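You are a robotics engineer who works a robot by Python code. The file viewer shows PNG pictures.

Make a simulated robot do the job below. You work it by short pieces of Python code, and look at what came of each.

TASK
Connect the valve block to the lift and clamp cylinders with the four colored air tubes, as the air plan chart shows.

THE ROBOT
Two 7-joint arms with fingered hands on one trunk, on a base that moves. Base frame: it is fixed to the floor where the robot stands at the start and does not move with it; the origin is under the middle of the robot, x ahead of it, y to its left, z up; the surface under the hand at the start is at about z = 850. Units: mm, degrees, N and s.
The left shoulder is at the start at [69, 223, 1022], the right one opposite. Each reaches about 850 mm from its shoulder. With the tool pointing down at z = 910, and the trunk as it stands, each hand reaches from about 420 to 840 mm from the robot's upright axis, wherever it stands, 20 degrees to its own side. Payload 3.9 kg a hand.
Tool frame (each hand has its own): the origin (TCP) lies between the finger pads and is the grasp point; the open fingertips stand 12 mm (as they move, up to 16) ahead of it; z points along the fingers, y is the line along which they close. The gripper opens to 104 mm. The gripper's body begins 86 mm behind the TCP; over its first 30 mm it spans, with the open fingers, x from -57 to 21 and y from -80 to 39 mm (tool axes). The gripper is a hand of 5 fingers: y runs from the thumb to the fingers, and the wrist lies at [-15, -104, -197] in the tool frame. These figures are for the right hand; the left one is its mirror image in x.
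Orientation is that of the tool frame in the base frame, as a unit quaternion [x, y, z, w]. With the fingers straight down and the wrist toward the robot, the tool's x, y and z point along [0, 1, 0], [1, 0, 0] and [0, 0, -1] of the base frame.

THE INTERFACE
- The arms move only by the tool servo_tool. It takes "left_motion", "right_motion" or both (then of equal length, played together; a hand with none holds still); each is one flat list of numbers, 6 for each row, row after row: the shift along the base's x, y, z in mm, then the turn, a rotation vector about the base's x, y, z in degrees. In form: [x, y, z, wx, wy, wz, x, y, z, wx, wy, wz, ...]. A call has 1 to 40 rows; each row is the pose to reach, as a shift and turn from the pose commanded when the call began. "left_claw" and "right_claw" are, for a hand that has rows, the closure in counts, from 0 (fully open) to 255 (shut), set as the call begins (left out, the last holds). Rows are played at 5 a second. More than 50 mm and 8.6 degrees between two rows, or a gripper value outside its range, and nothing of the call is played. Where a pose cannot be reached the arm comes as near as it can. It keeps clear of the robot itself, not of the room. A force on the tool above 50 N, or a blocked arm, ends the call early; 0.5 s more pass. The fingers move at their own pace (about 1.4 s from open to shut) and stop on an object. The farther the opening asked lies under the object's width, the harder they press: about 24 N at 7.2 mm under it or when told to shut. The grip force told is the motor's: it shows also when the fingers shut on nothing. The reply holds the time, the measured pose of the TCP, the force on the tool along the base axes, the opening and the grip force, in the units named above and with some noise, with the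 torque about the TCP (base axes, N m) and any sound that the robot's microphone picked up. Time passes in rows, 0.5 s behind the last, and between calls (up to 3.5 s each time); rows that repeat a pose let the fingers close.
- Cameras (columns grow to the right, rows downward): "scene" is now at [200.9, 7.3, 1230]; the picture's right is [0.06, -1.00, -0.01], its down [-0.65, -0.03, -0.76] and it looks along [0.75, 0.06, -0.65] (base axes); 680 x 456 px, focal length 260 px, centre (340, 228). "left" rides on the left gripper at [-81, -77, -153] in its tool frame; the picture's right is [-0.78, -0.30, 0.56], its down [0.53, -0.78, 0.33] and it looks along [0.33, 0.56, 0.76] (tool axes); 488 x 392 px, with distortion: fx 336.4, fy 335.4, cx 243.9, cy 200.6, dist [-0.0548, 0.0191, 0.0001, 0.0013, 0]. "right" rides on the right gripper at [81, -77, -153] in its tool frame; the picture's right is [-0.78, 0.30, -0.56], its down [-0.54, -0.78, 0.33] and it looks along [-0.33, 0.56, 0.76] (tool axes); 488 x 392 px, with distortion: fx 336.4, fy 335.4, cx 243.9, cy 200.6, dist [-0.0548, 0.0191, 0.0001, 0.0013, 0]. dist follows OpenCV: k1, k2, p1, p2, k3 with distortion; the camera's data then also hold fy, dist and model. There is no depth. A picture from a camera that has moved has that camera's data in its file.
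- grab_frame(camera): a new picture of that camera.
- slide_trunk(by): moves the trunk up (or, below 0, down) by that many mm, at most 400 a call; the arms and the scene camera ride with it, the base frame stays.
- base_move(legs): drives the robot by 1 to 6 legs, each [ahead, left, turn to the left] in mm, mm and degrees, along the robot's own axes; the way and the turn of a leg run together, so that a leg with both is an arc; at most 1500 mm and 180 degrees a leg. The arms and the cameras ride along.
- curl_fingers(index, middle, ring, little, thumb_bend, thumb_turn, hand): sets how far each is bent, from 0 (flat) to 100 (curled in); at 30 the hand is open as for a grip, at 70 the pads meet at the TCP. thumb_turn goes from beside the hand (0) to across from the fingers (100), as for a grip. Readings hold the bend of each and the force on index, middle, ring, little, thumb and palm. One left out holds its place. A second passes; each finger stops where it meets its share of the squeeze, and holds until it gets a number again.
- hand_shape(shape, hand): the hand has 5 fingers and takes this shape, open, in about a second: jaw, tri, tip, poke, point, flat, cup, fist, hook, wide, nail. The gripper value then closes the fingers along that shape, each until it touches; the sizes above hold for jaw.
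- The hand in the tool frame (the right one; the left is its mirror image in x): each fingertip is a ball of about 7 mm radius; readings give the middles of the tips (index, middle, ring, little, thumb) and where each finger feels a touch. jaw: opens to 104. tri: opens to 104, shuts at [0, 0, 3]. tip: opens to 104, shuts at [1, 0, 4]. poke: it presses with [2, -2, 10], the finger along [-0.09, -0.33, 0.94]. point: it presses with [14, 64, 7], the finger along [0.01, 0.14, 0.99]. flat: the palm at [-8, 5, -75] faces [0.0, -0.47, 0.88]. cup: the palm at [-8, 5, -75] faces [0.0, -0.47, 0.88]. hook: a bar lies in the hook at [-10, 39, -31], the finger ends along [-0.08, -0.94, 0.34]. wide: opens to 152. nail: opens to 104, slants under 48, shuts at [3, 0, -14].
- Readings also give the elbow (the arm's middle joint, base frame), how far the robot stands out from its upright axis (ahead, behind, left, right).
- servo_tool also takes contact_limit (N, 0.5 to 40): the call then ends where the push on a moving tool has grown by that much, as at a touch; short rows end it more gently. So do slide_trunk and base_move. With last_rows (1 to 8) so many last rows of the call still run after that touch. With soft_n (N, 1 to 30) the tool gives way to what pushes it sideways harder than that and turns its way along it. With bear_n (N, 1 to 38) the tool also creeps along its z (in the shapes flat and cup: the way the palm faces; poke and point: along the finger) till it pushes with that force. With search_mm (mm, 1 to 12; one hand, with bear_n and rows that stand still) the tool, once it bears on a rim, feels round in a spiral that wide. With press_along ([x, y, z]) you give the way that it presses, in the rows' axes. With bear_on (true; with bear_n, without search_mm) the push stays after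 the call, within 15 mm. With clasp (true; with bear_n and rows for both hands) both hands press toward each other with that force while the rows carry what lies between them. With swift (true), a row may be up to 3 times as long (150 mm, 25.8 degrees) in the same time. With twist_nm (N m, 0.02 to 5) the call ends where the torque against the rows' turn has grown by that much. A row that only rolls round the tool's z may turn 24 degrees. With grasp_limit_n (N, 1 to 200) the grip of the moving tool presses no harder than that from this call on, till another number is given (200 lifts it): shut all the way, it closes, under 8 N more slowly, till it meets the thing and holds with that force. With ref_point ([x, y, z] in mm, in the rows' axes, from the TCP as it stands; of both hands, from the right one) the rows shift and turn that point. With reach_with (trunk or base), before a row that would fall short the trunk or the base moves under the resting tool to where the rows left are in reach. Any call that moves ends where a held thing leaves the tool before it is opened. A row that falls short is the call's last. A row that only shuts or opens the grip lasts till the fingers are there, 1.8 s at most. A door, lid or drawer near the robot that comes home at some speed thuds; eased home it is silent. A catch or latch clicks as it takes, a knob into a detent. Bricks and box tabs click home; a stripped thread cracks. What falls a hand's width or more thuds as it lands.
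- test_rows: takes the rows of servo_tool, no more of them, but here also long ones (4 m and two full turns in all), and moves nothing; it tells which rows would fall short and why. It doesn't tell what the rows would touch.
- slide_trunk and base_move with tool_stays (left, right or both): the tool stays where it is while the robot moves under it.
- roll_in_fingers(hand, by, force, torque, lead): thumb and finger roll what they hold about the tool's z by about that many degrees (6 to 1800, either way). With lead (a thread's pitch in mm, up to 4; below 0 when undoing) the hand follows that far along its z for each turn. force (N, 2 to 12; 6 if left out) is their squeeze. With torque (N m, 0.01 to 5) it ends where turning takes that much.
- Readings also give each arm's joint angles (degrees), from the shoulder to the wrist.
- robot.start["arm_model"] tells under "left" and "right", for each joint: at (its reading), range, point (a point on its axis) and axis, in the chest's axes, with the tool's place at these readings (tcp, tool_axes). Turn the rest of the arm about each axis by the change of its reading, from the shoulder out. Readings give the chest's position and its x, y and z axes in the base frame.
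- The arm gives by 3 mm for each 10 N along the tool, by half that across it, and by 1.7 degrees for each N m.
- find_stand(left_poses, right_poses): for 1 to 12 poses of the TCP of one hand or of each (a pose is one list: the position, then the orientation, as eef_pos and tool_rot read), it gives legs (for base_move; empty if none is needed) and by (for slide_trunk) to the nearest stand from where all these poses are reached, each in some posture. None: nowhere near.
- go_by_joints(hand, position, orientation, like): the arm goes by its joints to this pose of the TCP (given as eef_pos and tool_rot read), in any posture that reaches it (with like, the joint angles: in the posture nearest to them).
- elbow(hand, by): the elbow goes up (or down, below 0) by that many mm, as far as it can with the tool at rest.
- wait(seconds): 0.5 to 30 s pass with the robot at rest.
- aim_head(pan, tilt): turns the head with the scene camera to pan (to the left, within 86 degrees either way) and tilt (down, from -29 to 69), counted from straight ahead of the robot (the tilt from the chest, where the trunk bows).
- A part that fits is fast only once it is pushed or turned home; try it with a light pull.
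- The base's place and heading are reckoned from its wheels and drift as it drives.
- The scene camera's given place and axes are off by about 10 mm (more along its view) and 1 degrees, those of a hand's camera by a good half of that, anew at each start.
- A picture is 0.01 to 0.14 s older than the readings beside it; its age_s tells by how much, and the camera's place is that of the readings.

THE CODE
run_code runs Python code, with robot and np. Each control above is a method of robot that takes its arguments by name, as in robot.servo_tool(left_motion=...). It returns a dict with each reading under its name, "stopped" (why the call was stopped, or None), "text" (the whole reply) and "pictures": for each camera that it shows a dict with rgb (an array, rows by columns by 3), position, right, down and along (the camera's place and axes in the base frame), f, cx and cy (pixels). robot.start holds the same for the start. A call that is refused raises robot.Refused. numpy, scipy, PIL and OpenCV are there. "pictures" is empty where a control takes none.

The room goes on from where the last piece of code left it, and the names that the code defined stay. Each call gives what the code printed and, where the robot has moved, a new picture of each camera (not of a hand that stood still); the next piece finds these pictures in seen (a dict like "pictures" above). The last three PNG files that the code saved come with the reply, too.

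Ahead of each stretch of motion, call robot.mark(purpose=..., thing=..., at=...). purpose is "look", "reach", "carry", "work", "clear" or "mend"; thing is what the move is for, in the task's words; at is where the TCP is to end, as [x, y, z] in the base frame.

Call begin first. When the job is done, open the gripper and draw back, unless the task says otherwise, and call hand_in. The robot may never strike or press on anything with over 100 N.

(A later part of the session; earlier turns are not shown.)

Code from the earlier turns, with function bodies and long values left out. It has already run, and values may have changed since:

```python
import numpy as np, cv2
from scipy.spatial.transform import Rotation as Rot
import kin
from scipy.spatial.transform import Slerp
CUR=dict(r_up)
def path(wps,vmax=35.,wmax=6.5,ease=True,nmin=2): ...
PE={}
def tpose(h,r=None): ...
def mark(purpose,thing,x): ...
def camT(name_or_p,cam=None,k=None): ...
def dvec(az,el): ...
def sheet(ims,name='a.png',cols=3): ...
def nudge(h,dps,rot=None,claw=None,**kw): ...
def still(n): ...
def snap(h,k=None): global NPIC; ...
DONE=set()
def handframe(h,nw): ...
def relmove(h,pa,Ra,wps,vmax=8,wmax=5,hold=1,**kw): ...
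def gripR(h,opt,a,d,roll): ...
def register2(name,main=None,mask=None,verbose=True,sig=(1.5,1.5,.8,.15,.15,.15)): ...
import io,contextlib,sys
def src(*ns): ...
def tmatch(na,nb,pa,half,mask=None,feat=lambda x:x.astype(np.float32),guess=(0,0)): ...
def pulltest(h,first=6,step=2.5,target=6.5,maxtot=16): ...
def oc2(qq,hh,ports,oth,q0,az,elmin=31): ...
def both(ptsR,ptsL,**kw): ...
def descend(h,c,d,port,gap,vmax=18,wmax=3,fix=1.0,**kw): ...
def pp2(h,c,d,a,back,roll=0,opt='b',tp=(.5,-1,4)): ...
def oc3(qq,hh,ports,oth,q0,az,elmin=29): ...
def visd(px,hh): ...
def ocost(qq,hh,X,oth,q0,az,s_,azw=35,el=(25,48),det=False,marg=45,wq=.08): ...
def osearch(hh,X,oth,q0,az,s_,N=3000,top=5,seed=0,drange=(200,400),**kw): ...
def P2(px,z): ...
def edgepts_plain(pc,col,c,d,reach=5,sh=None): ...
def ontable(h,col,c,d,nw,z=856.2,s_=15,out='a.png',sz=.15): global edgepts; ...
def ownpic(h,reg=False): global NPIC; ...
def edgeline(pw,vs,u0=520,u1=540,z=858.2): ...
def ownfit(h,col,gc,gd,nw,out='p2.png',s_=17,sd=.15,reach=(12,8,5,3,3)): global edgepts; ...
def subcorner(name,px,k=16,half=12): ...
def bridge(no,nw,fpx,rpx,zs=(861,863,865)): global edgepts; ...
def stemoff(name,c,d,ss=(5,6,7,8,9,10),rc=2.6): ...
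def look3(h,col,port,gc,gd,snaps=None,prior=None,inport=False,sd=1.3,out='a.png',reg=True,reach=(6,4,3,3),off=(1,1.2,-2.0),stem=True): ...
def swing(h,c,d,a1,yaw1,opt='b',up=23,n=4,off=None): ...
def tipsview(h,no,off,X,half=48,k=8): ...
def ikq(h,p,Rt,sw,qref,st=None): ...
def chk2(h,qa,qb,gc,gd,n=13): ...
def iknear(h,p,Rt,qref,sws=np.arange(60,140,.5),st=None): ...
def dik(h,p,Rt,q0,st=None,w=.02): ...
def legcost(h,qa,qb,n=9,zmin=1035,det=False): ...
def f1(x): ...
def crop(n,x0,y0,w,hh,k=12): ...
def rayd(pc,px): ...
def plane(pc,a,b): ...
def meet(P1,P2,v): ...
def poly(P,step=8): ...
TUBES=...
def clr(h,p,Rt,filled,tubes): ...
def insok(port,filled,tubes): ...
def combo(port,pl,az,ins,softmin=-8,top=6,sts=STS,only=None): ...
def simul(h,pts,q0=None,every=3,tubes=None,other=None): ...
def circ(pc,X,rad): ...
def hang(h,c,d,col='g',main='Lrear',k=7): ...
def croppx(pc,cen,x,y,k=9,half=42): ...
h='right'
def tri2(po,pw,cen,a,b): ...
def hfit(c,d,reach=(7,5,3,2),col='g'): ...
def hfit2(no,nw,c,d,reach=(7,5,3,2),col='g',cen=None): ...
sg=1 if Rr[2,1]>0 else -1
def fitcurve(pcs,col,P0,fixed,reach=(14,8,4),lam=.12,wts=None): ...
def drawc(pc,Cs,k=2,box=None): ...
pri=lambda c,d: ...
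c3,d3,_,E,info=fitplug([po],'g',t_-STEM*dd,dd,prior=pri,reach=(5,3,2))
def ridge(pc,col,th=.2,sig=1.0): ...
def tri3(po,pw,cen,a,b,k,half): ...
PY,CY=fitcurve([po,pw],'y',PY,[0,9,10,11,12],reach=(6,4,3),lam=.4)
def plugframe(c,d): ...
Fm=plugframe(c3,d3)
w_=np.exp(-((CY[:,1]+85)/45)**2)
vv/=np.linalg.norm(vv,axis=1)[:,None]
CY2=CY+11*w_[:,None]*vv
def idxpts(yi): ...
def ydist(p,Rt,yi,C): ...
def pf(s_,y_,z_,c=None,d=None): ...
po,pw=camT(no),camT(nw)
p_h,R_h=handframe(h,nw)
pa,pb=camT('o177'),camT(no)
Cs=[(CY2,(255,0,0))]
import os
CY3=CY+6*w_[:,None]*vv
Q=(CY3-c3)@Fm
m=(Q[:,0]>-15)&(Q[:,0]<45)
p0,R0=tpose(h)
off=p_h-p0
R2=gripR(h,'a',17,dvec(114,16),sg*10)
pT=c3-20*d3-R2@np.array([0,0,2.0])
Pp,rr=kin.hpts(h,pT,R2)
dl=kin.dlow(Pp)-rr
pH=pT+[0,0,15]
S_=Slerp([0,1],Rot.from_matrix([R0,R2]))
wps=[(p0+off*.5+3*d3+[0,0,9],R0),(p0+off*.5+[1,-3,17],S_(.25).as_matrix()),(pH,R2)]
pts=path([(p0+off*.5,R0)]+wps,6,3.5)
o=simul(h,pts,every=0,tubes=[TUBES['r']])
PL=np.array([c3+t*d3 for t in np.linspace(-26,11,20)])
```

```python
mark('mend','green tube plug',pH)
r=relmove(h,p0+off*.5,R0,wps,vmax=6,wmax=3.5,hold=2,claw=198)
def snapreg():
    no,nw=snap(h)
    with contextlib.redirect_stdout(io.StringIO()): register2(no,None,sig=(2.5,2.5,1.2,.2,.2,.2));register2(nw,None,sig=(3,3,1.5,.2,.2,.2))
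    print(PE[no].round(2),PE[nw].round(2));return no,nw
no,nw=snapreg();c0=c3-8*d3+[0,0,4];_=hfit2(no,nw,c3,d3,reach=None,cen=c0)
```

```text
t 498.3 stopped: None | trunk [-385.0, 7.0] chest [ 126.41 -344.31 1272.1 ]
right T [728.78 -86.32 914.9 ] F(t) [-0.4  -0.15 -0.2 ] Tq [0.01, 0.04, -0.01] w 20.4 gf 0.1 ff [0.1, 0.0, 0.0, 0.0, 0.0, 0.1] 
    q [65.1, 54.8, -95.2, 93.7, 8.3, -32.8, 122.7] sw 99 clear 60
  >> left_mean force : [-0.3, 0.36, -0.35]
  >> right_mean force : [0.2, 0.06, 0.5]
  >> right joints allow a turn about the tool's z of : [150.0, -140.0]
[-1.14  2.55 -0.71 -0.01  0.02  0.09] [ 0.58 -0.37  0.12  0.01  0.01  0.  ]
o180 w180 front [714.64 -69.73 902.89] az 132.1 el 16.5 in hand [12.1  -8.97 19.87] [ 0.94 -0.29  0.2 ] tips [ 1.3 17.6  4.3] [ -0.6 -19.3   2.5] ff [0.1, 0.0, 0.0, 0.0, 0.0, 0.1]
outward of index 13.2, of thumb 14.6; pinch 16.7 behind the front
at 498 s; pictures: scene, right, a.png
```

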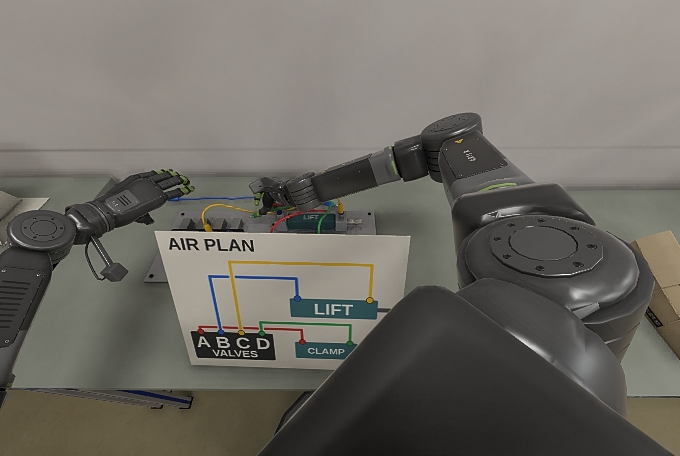

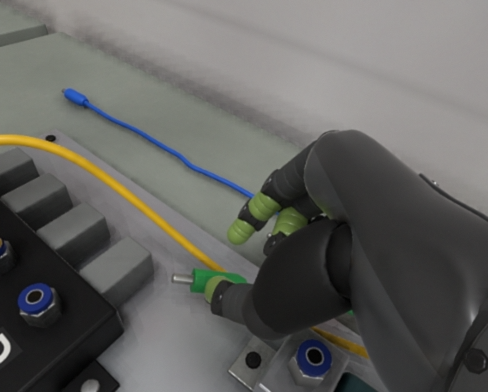

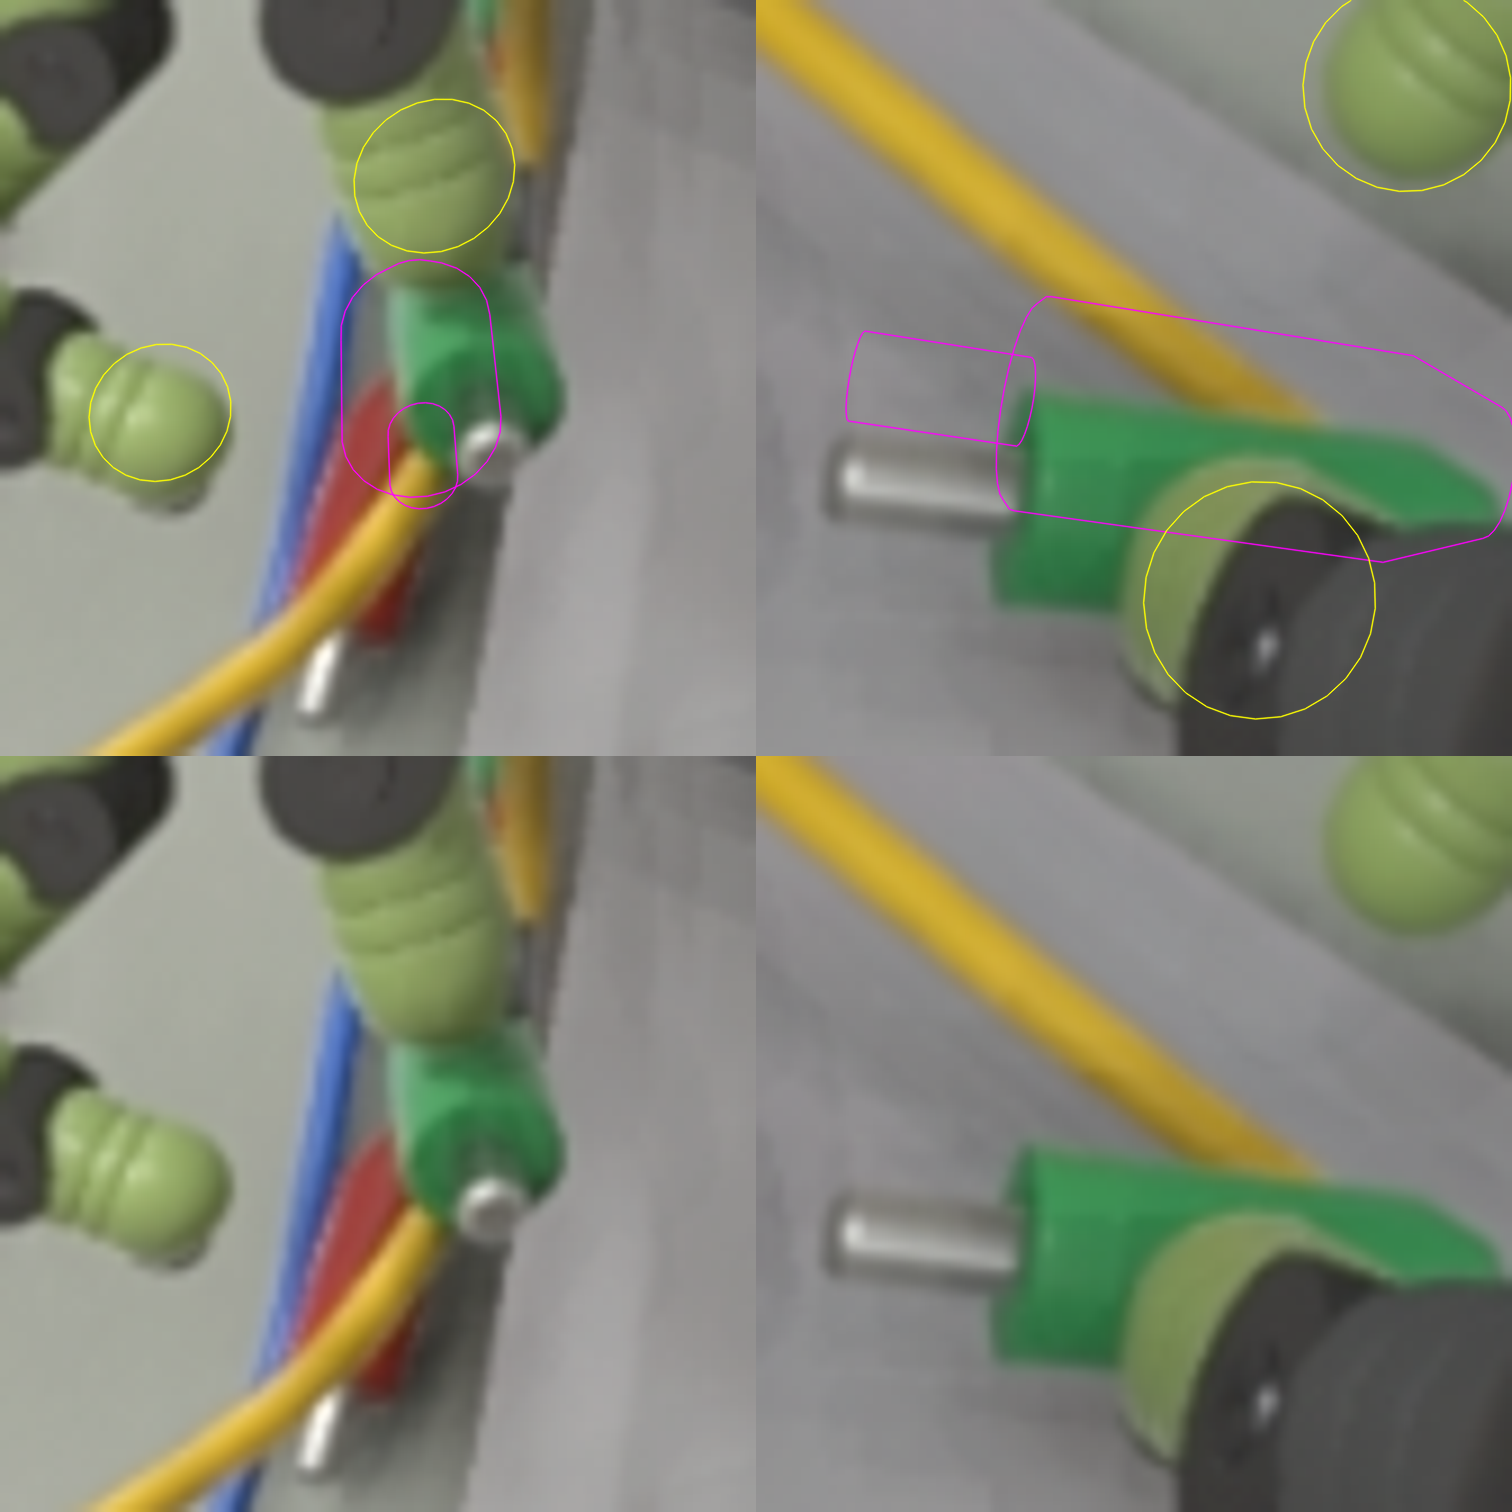

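```python
po,pw=camT(no),camT(nw);p_h,R_h=handframe(h,nw);f=np.array(CUR[h+'_fingertips'])
t_,e1=tri2(po,pw,c0,(492,453),(78,476));f_,e2=tri2(po,pw,c0,(487,398),(258,497));print(t_,e1,f_,e2,np.linalg.norm(t_-f_))
i_,e3=tri2(po,pw,c0,(163,432),(660,88));th_,e4=tri2(po,pw,c0,(425,207),(490,585));print('index',(i_-p_h)@R_h,e3,f[0],'thumb',(th_-p_h)@R_h,e4,f[4])
no,nw,c4,d4,gc,gd=hfit2(no,nw,f_,dvec(135,14),reach=(3,3,2),cen=c0);print(p_h-tpose(h)[0])
PY,CY4=fitcurve([po,pw],'y',PY,[0,9,10,11,12],reach=(8,5,3),lam=.25);print(PY.round(0).tolist())
Q=(CY4-c4)@plugframe(c4,d4);m=(Q[:,0]>-15)&(Q[:,0]<55);print(Q[m][::6].round(1))
sheet([drawc(po,[(CY4,(255,0,0))],4,(310,0,460,230)),drawc(pw,[(CY4,(255,0,0))],3,(0,100,400,392))],'b.png',cols=1)
```

```text
[702.95 -64.34 902.45] [0.15, 0.15] [710.5  -72.84 899.38] [0.08, 0.08] 11.776035211059927
index [-0.24 19.44  6.39] [0.3, 0.3] [ 1.3 17.6  4.3] thumb [ -0.07 -17.71   4.36] [0.6, 0.6] [ -0.6 -19.3   2.5]
[(26, -0.38, 0.16), (35, -0.25, 0.15)]
o180 w180 front [710.69 -72.22 898.96] az 126.4 el 5.2 in hand [  9.67 -14.16  21.98] [ 0.88 -0.24  0.41] tips [ 1.3 17.6  4.3] [ -0.6 -19.3   2.5] ff [0.1, 0.0, 0.0, 0.0, 0.0, 0.1]
outward of index 12.9, of thumb 13.8; pinch 19.0 behind the front
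[ 0.12 -0.35 -0.55]
[[645.0, 27.0, 940.0], [662.0, 23.0, 965.0], [679.0, 14.0, 970.0], [698.0, -2.0, 958.0], [714.0, -27.0, 929.0], [727.0, -60.0, 899.0], [735.0, -99.0, 884.0], [738.0, -142.0, 889.0], [738.0, -186.0, 908.0], [741.0, -227.0, 938.0], [739.0, -266.0, 957.0], [730.0, -297.0, 961.0], [712.0, -318.0, 950.0]]
[[-14.6  24.6   9.1]
 [ -9.4  23.1   5.7]
 [ -4.1  21.4   2.4]
 [  1.2  19.7  -0.5]
 [  6.5  17.8  -3.2]
 [ 11.8  15.9  -5.5]
 [ 17.   13.8  -7.4]
 [ 22.3  11.5  -9. ]
 [ 27.5   9.1 -10.3]
 [ 32.6   6.6 -11.1]
 [ 37.7   3.9 -11.5]
 [ 42.8   1.  -11.5]
 [ 47.8  -2.1 -11. ]
 [ 52.7  -5.2 -10.2]]
at 498 s; pictures: a.png, b.png
```

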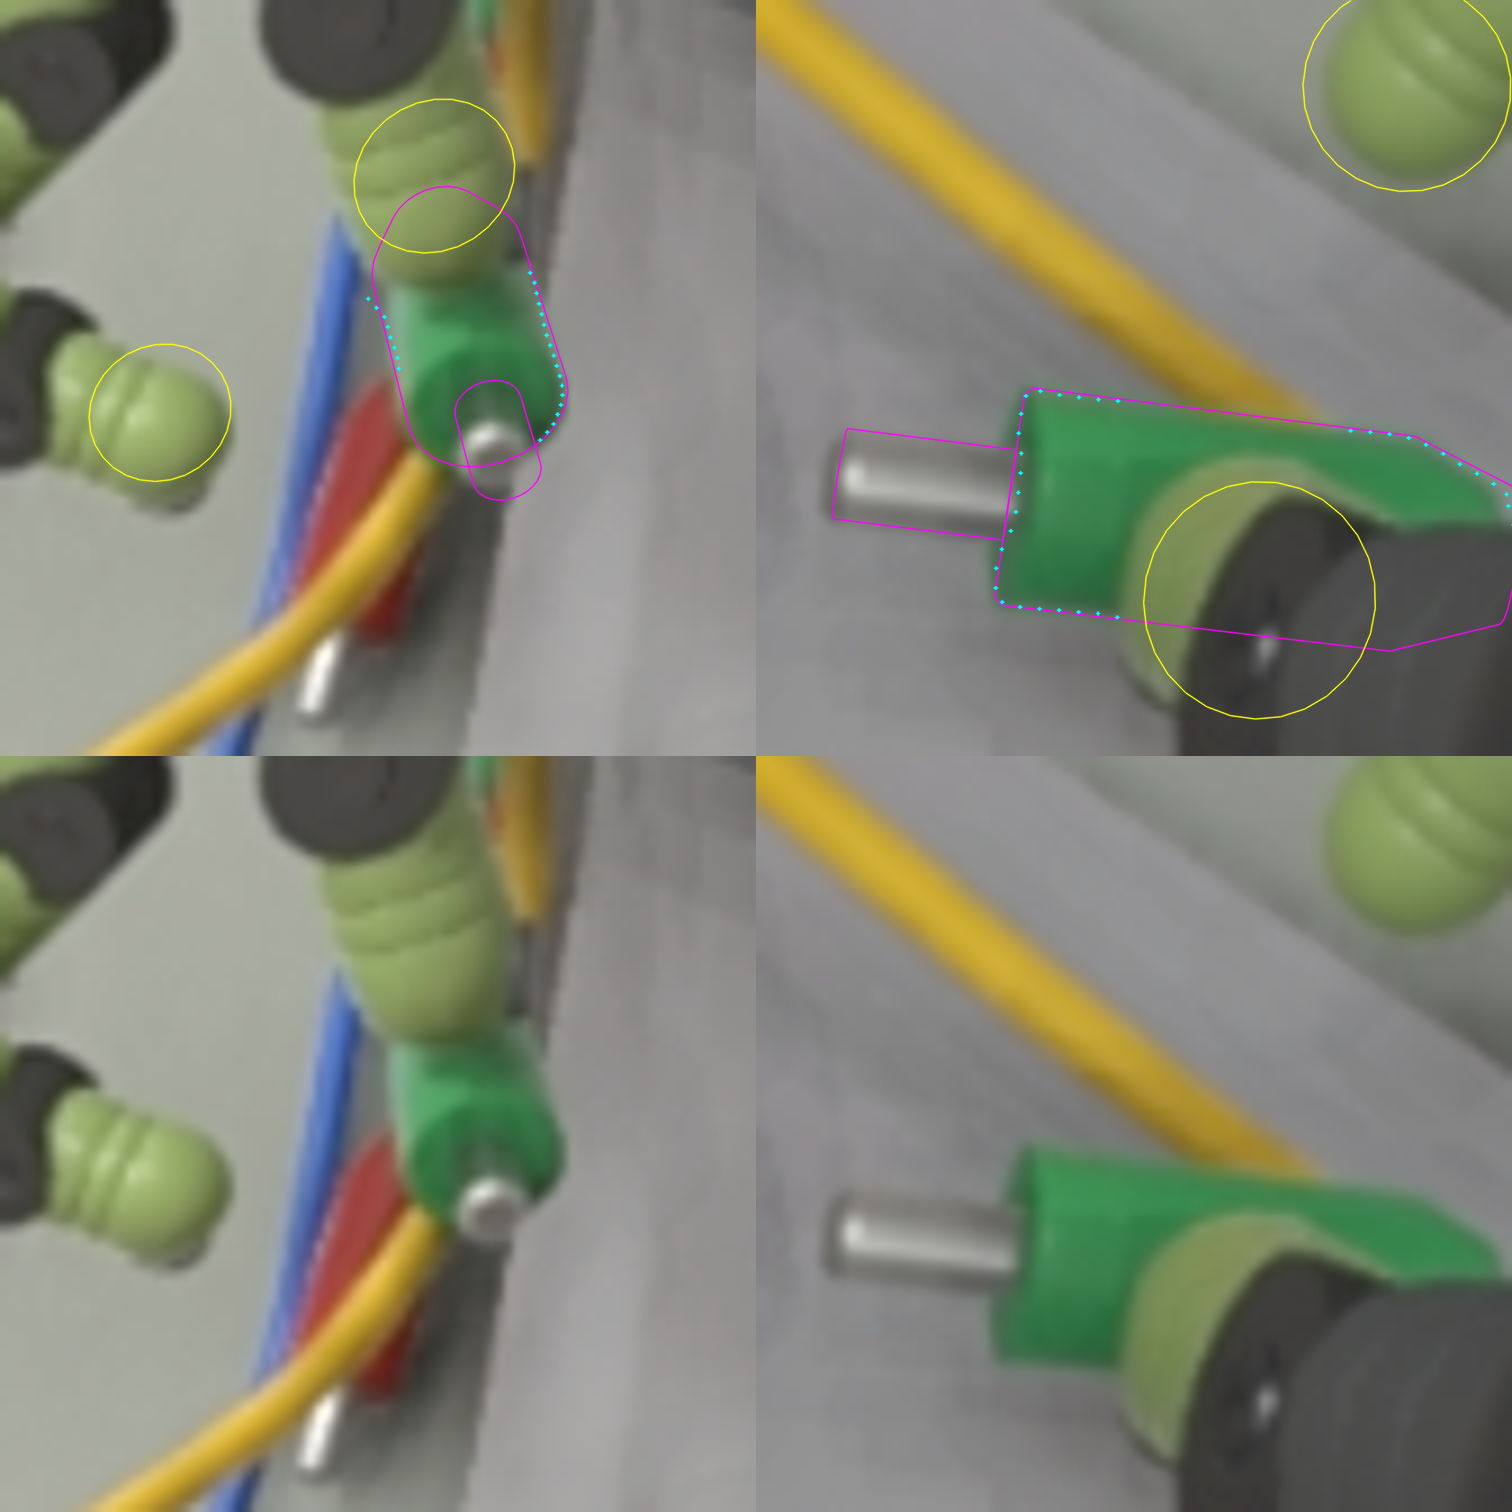

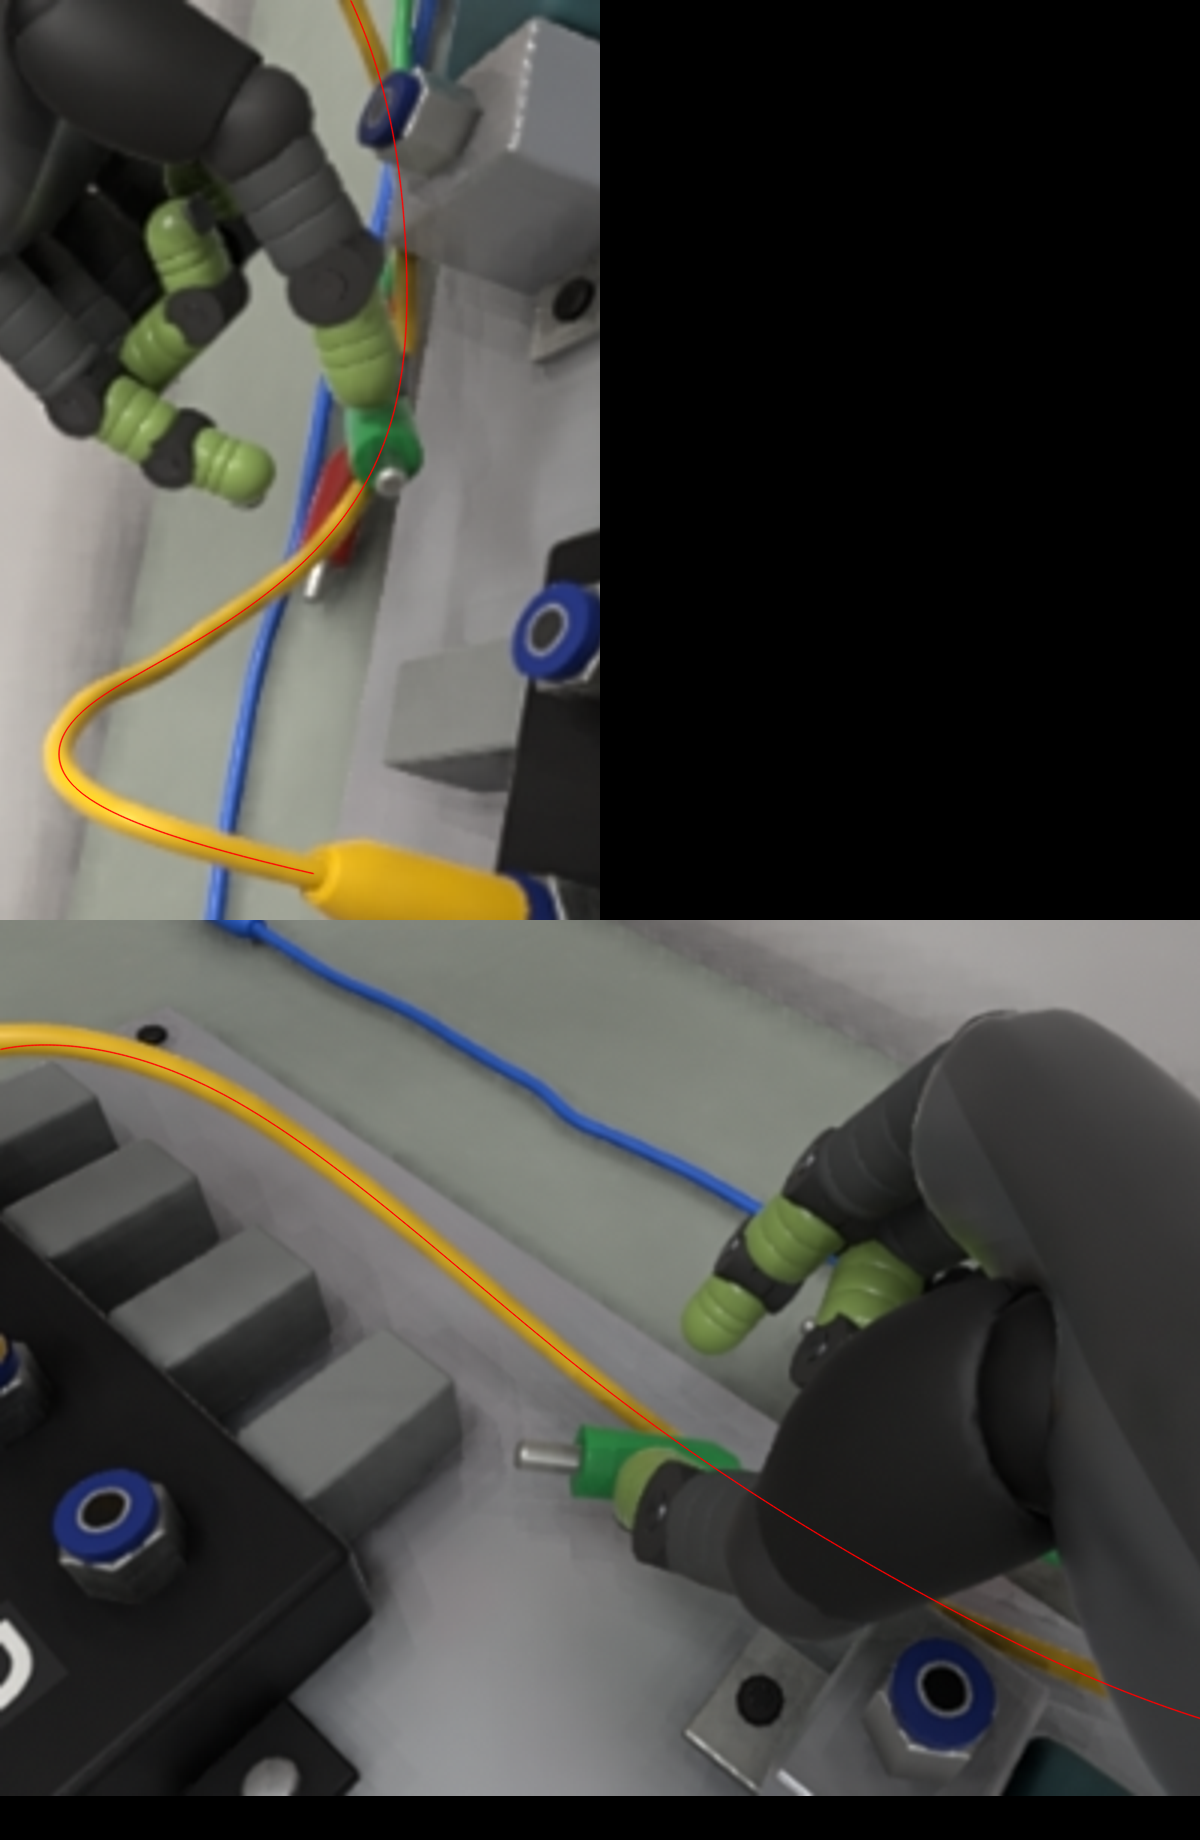

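```python
c4=np.array([710.6,-72.5,899.2]);d4=dvec(130,11)
p0,R0=tpose(h);off=p_h-p0
for az_,a_,rl in [(114,20,10),(114,20,6),(117,20,6),(114,18,8),(120,18,5),(120,20,2)]:
    R2=gripR(h,'a',a_,dvec(az_,11),sg*rl);pT=c4-21*d4-R2@np.array([0,0,1.8]);print(az_,a_,rl,pT,np.round(clr(h,pT,R2,sorted(DONE),[TUBES['r']]),1),'%.1f %.1f'%(ydist(pT,R2,11.5,CY4),ydist(pT,R2,17.6,CY4)))
R2=gripR(h,'a',19,dvec(116,11),sg*7);pT=c4-21*d4-R2@np.array([0,0,1.8]);pH=pT-R2[:,2]*10
pm=p_h+(pH-p_h)*np.array([.7,.7,.1])
mark('mend','green tube plug',pT)
r=relmove(h,p_h,R0,[(pm,R2),(pH,R2)],vmax=4,wmax=2,hold=2)
no,nw=snapreg();c0=c4-8*d4+[0,0,2];no,nw,c5,d5,gc,gd=hfit2(no,nw,c4,d4,reach=None,cen=c0)
```

```text
114 20 10 [723.96 -89.25 896.71] [124.8   6.1  -7.1] -1.9 2.7
114 20 6 [724.07 -89.21 896.73] [131.3   6.9   3.8] -2.8 1.9
117 20 6 [724.11 -89.2  896.73] [135.4   5.1   7.1] -3.1 1.4
114 18 8 [723.99 -89.18 896.75] [123.7   8.    0.5] -2.4 2.3
120 18 5 [724.16 -89.12 896.76] [137.    5.5  15.4] -3.7 0.8
120 20 2 [724.26 -89.12 896.73] [146.2   6.   21.9] -4.4 0.2
t 500.2 stopped: None | trunk [-385.0, 7.0] chest [ 125.92 -344.42 1271.3 ]
right T [723.59 -94.18 904.  ] F(t) [-0.53 -0.2  -0.7 ] Tq [-0.02, 0.0, 0.01] w 20.4 gf 0.0 ff [0.1, 0.0, 0.1, 0.0, 0.0, 0.0] 
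    q [69.4, 54.5, -100.9, 92.2, 15.6, -29.5, 117.0] sw 102 clear 64
  >> left_mean force : [-0.11, -0.11, 0.06]
  >> right_mean force : [0.24, -0.18, 0.0]
  >> right joints allow a turn about the tool's z of : [160.0, -120.0]
[-1.21  2.62 -0.82 -0.01  0.03  0.09] [-0.41 -0.24  3.03  0.02 -0.   -0.08]
o181 w181 front [710.6 -72.5 899.2] az 130.0 el 11.0 in hand [18.69 -5.93 13.07] [ 0.93 -0.23  0.29] tips [ 1.3 17.6  4.3] [ -0.6 -19.3   2.5] ff [0.1, 0.0, 0.1, 0.0, 0.0, 0.0]
outward of index 3.6, of thumb 4.8; pinch 21.0 behind the front
at 500 s; pictures: scene, right, a.png
```

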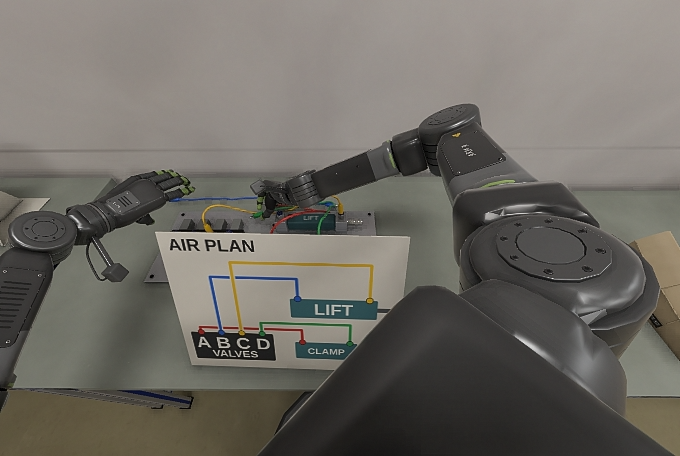

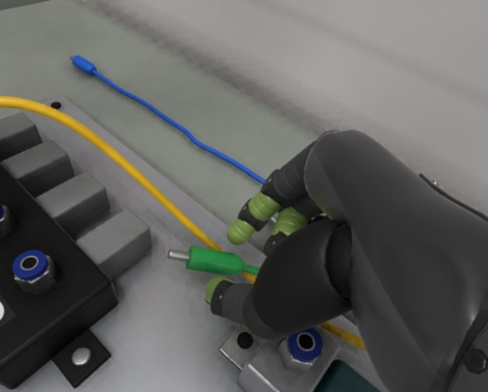

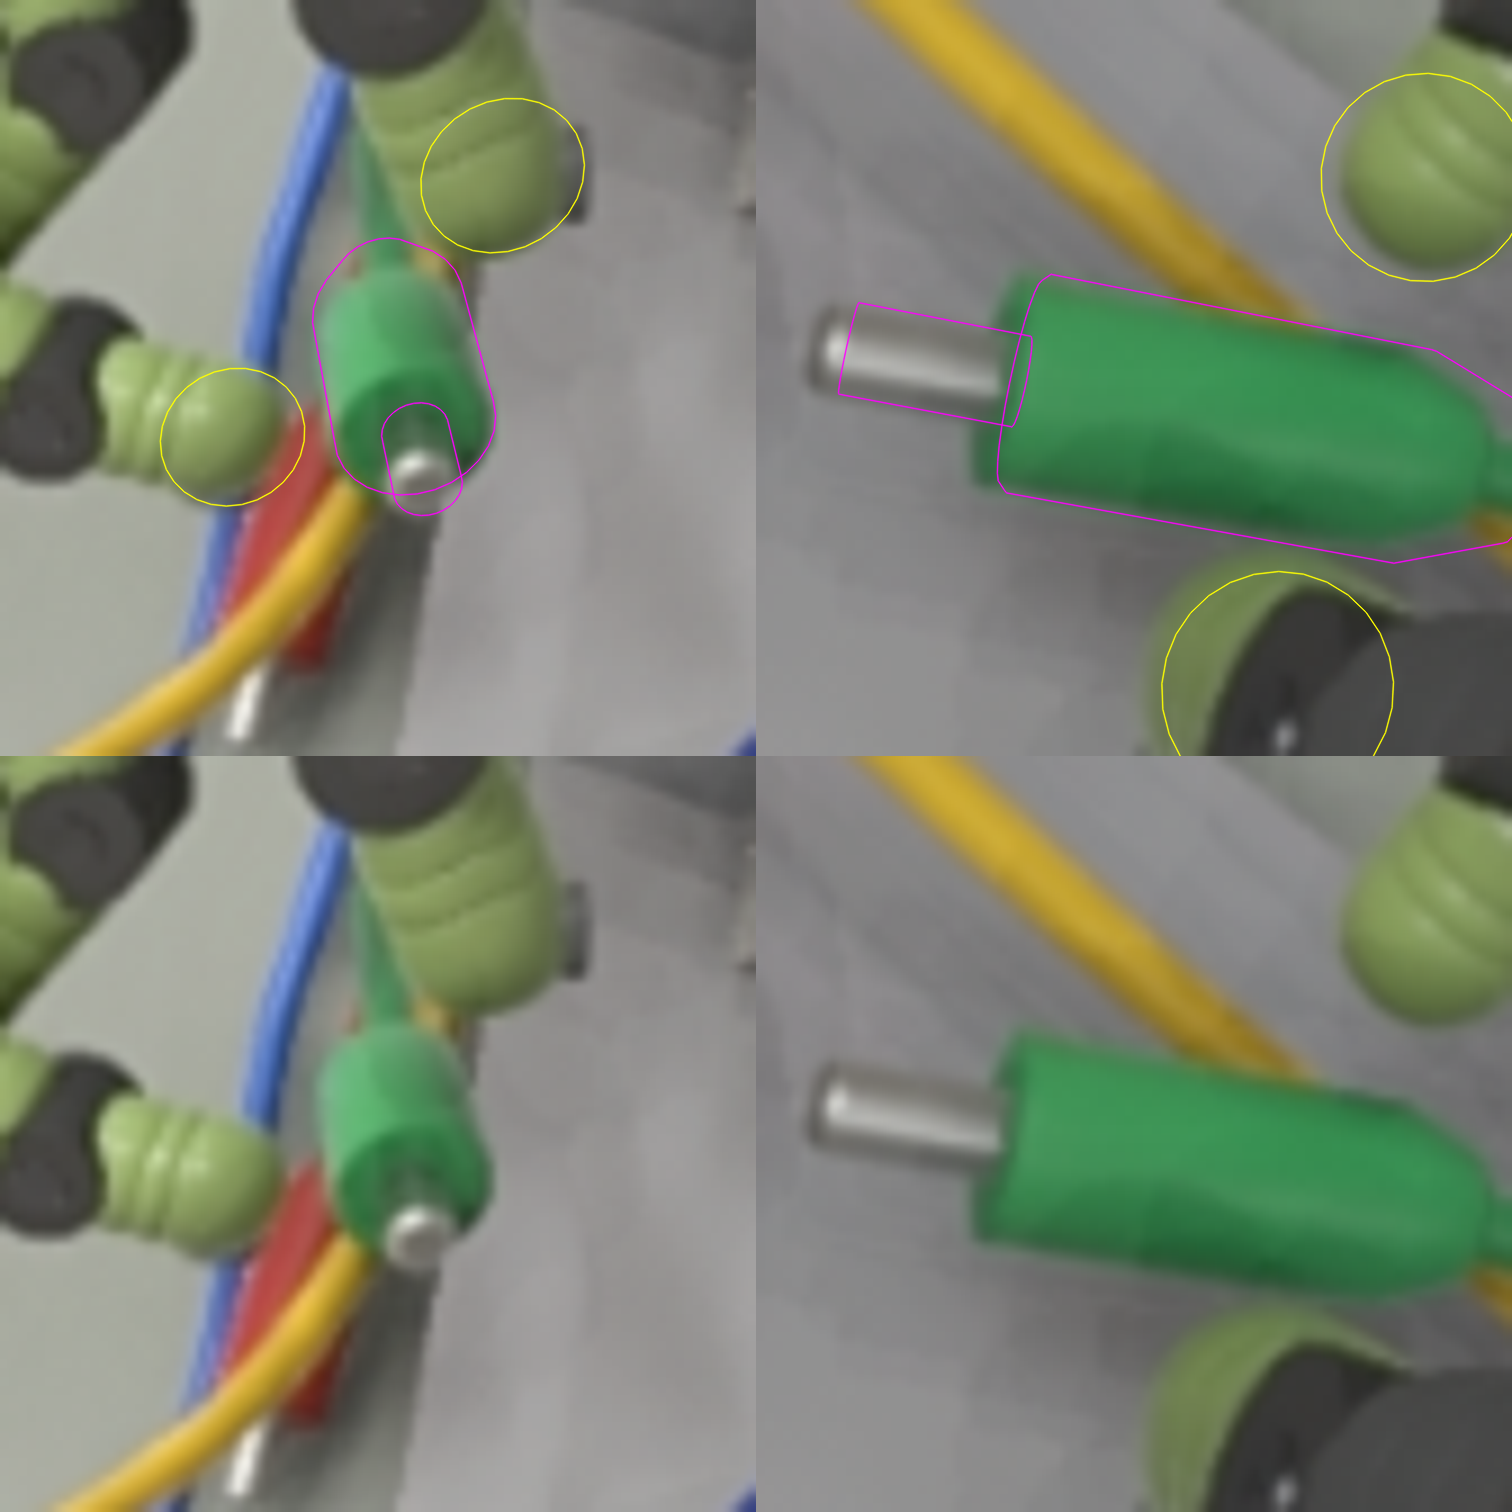

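```python
p0,R0=tpose(h);R3=gripR(h,'a',19,dvec(116,11),sg*9);R3=R3@R2.T@R0
p1=p0+R0[:,2]*8.0-R0[:,1]*1.0
print(np.round(clr(h,p1,R3,sorted(DONE),[TUBES['r']]),1))
r=relmove(h,p0,R0,[(p1,R3)],vmax=3,wmax=1,hold=2,contact_limit=3)
no,nw=snapreg();no,nw,c5,d5,gc,gd=hfit2(no,nw,c4,d4,reach=None,cen=c0);print(r['right_finger forces'],[v for k,v in r.items() if 'touch' in k and 'right' in k])
```

```text
[125.6   6.3  -2.9]
t 501.8 stopped: None | trunk [-385.0, 7.0] chest [ 125.92 -344.42 1271.3 ]
right T [722.79 -89.87 898.6 ] F(t) [ 0.2   0.68 -1.1 ] Tq [0.01, 0.0, -0.03] w 20.4 gf 0.1 ff [0.1, 0.0, 0.0, 0.1, 0.0, 0.1] 
    q [66.0, 53.9, -98.1, 92.1, 9.7, -30.9, 119.9] sw 101 clear 58
  >> left_mean force : [0.15, -0.02, 0.11]
  >> right_mean force : [0.19, 0.06, 0.01]
  >> right joints allow a turn about the tool's z of : [160.0, -130.0]
[-1.19  2.58 -0.73 -0.01  0.02  0.08] [-0.62 -0.25  2.81  0.01 -0.02 -0.15]
o182 w182 front [710.6 -72.5 899.2] az 130.0 el 11.0 in hand [18.5  -5.27  6.1 ] [ 0.93 -0.23  0.28] tips [ 1.3 17.6  4.3] [ -0.6 -19.3   2.5] ff [0.1, 0.0, 0.0, 0.1, 0.0, 0.1]
outward of index -3.0, of thumb -1.8; pinch 18.7 behind the front
[0.1, 0.0, 0.0, 0.1, 0.0, 0.1] []
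at 502 s; pictures: scene, right, a.png
```

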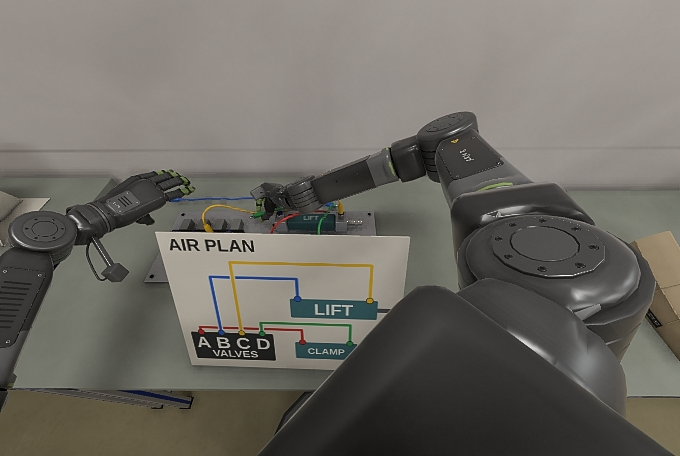

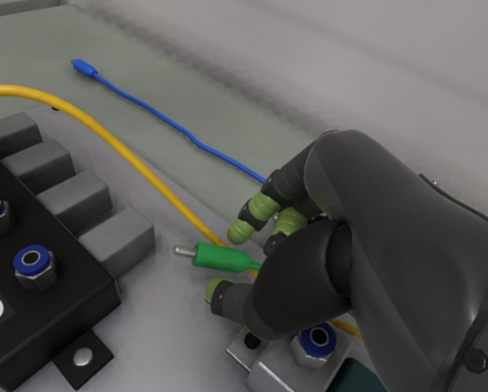

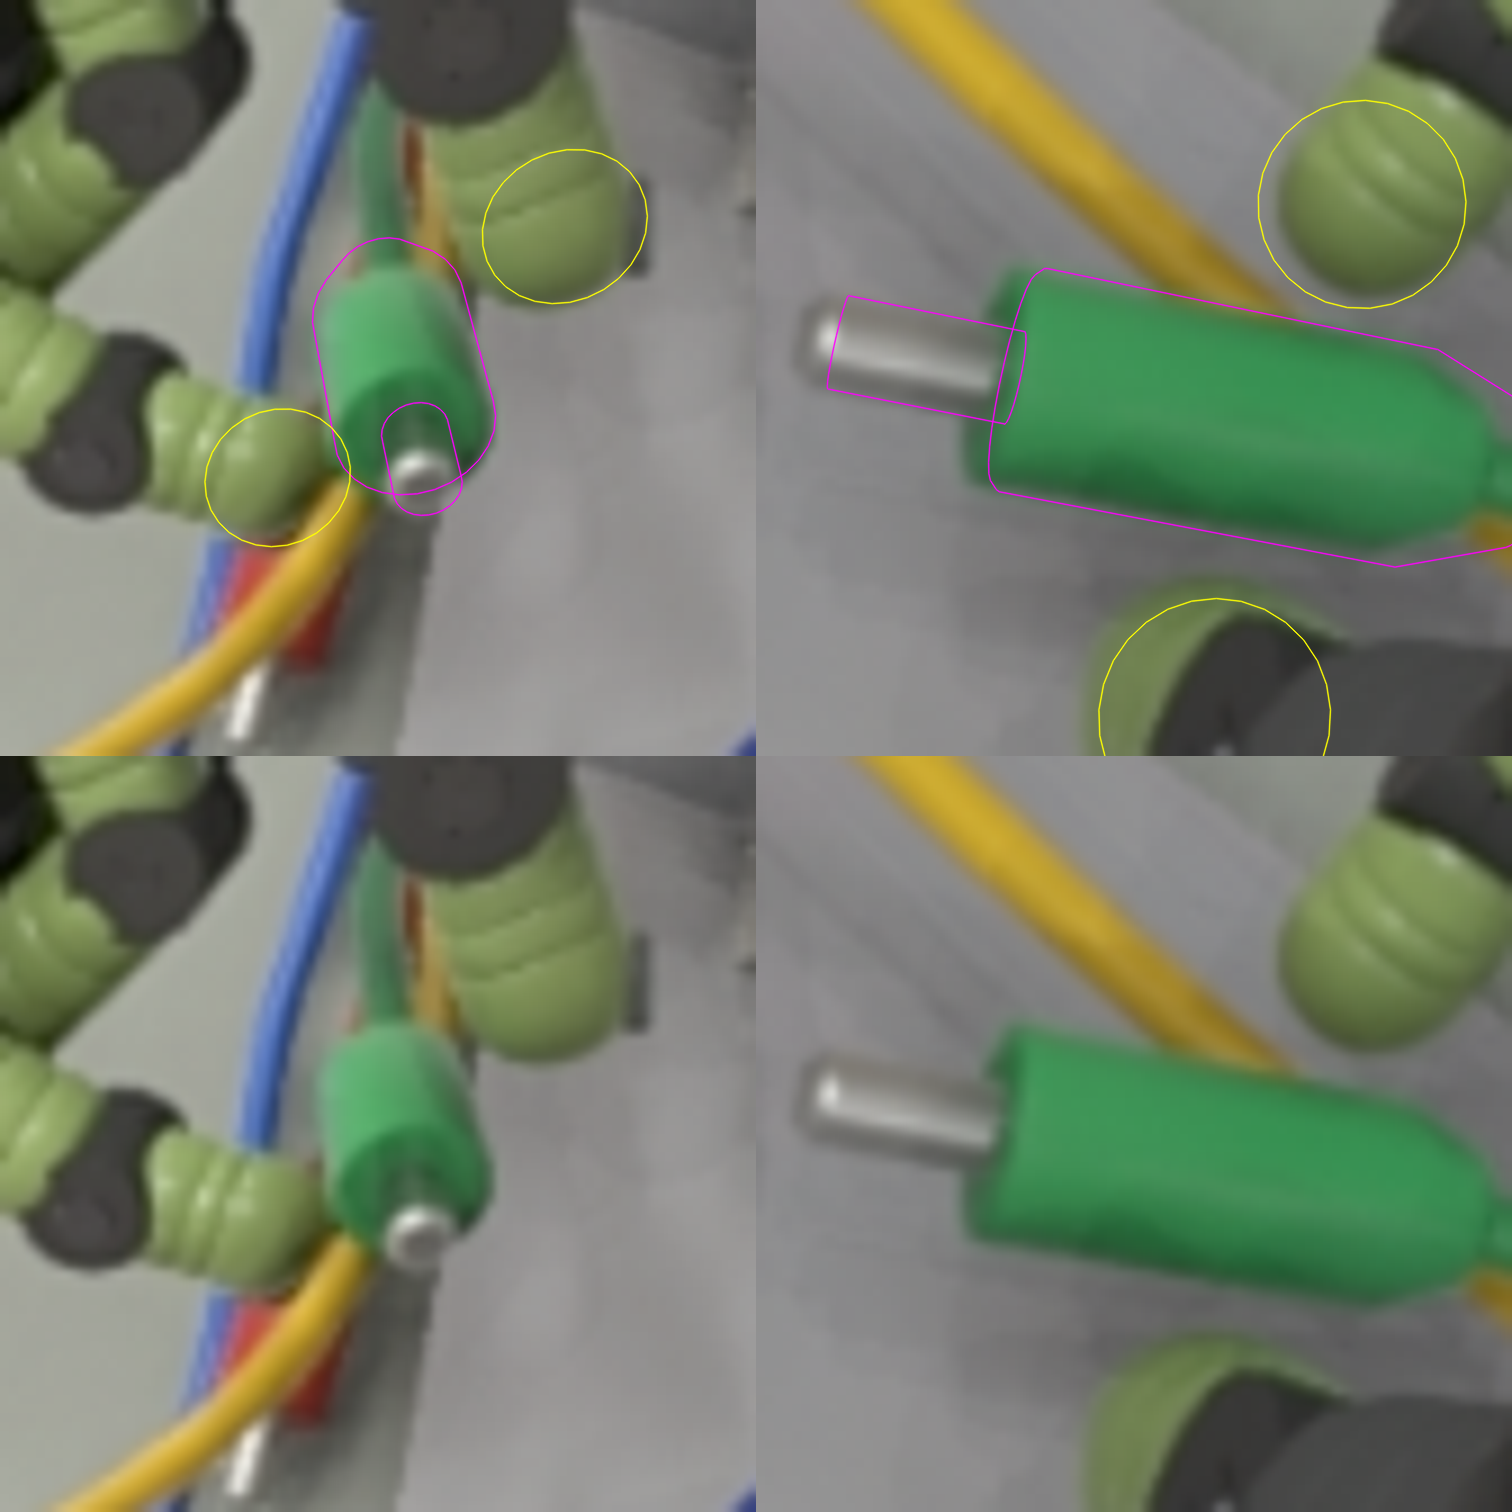

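```python
p0,R0=tpose(h);dz=R0[:,2]*1.6
r=nudge(h,[dz,dz])
r=nudge(h,still(6),claw=255,grasp_limit_n=5)
def touches(r,h='right'): return [v for k,v in r.items() if 'touch' in k and h in k]
print(r['right_fingertips'][0],r['right_fingertips'][4],touches(r))
no,nw=snapreg();no,nw,c5,d5,gc,gd=hfit2(no,nw,c4,d4,reach=None,cen=c0)
```

```text
t 502.5 stopped: None | trunk [-385.0, 7.0] chest [ 125.97 -344.33 1271.3 ]
right T [721.85 -89.78 896.3 ] F(t) [-0.23  0.21  0.5 ] Tq [0.01, 0.01, -0.01] w 20.4 gf 0.1 ff [0.0, 0.0, 0.1, 0.1, 0.0, 0.0] 
    q [65.6, 53.6, -97.8, 91.8, 9.3, -30.8, 120.2] sw 100 clear 56
  >> right joints allow a turn about the tool's z of : [160.0, -130.0]
t 504.5 stopped: None | trunk [-385.0, 7.0] chest [ 125.92 -344.42 1271.3 ]
right T [722.13 -90.13 896.3 ] F(t) [0.03 0.31 0.2 ] Tq [0.02, 0.0, 0.02] w 2.9 gf 4.7 ff [6.3, 0.0, 0.0, 0.0, 6.3, 0.0] 
    q [65.6, 53.7, -97.8, 91.8, 9.3, -30.8, 120.2] sw 100 clear 57
  >> left_mean force : [-0.13, 0.16, -0.03]
  >> right_mean force : [0.03, 0.08, -0.01]
  >> right_touch : [[0.4, 4.8, 2.6], None, None, None, [1.1, -7.9, 2.7]]
  >> right joints allow a turn about the tool's z of : [160.0, -130.0]
[0.9, 9.0, 4.3] [-0.2, -13.0, 4.4] [[[0.4, 4.8, 2.6], None, None, None, [1.1, -7.9, 2.7]]]
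[-1.17  2.51 -0.77 -0.01  0.03  0.09] [ 0.74  0.3   0.1  -0.    0.01 -0.  ]
o183 w183 front [710.6 -72.5 899.2] az 130.0 el 11.0 in hand [19.36 -3.99  6.91] [ 0.93 -0.23  0.28] tips [0.9 9.  4.3] [ -0.2 -13.    4.4] ff [6.3, 0.0, 0.0, 0.0, 6.3, 0.0]
outward of index -2.5, of thumb -2.9; pinch 18.9 behind the front
at 505 s; pictures: scene, right, a.png
```

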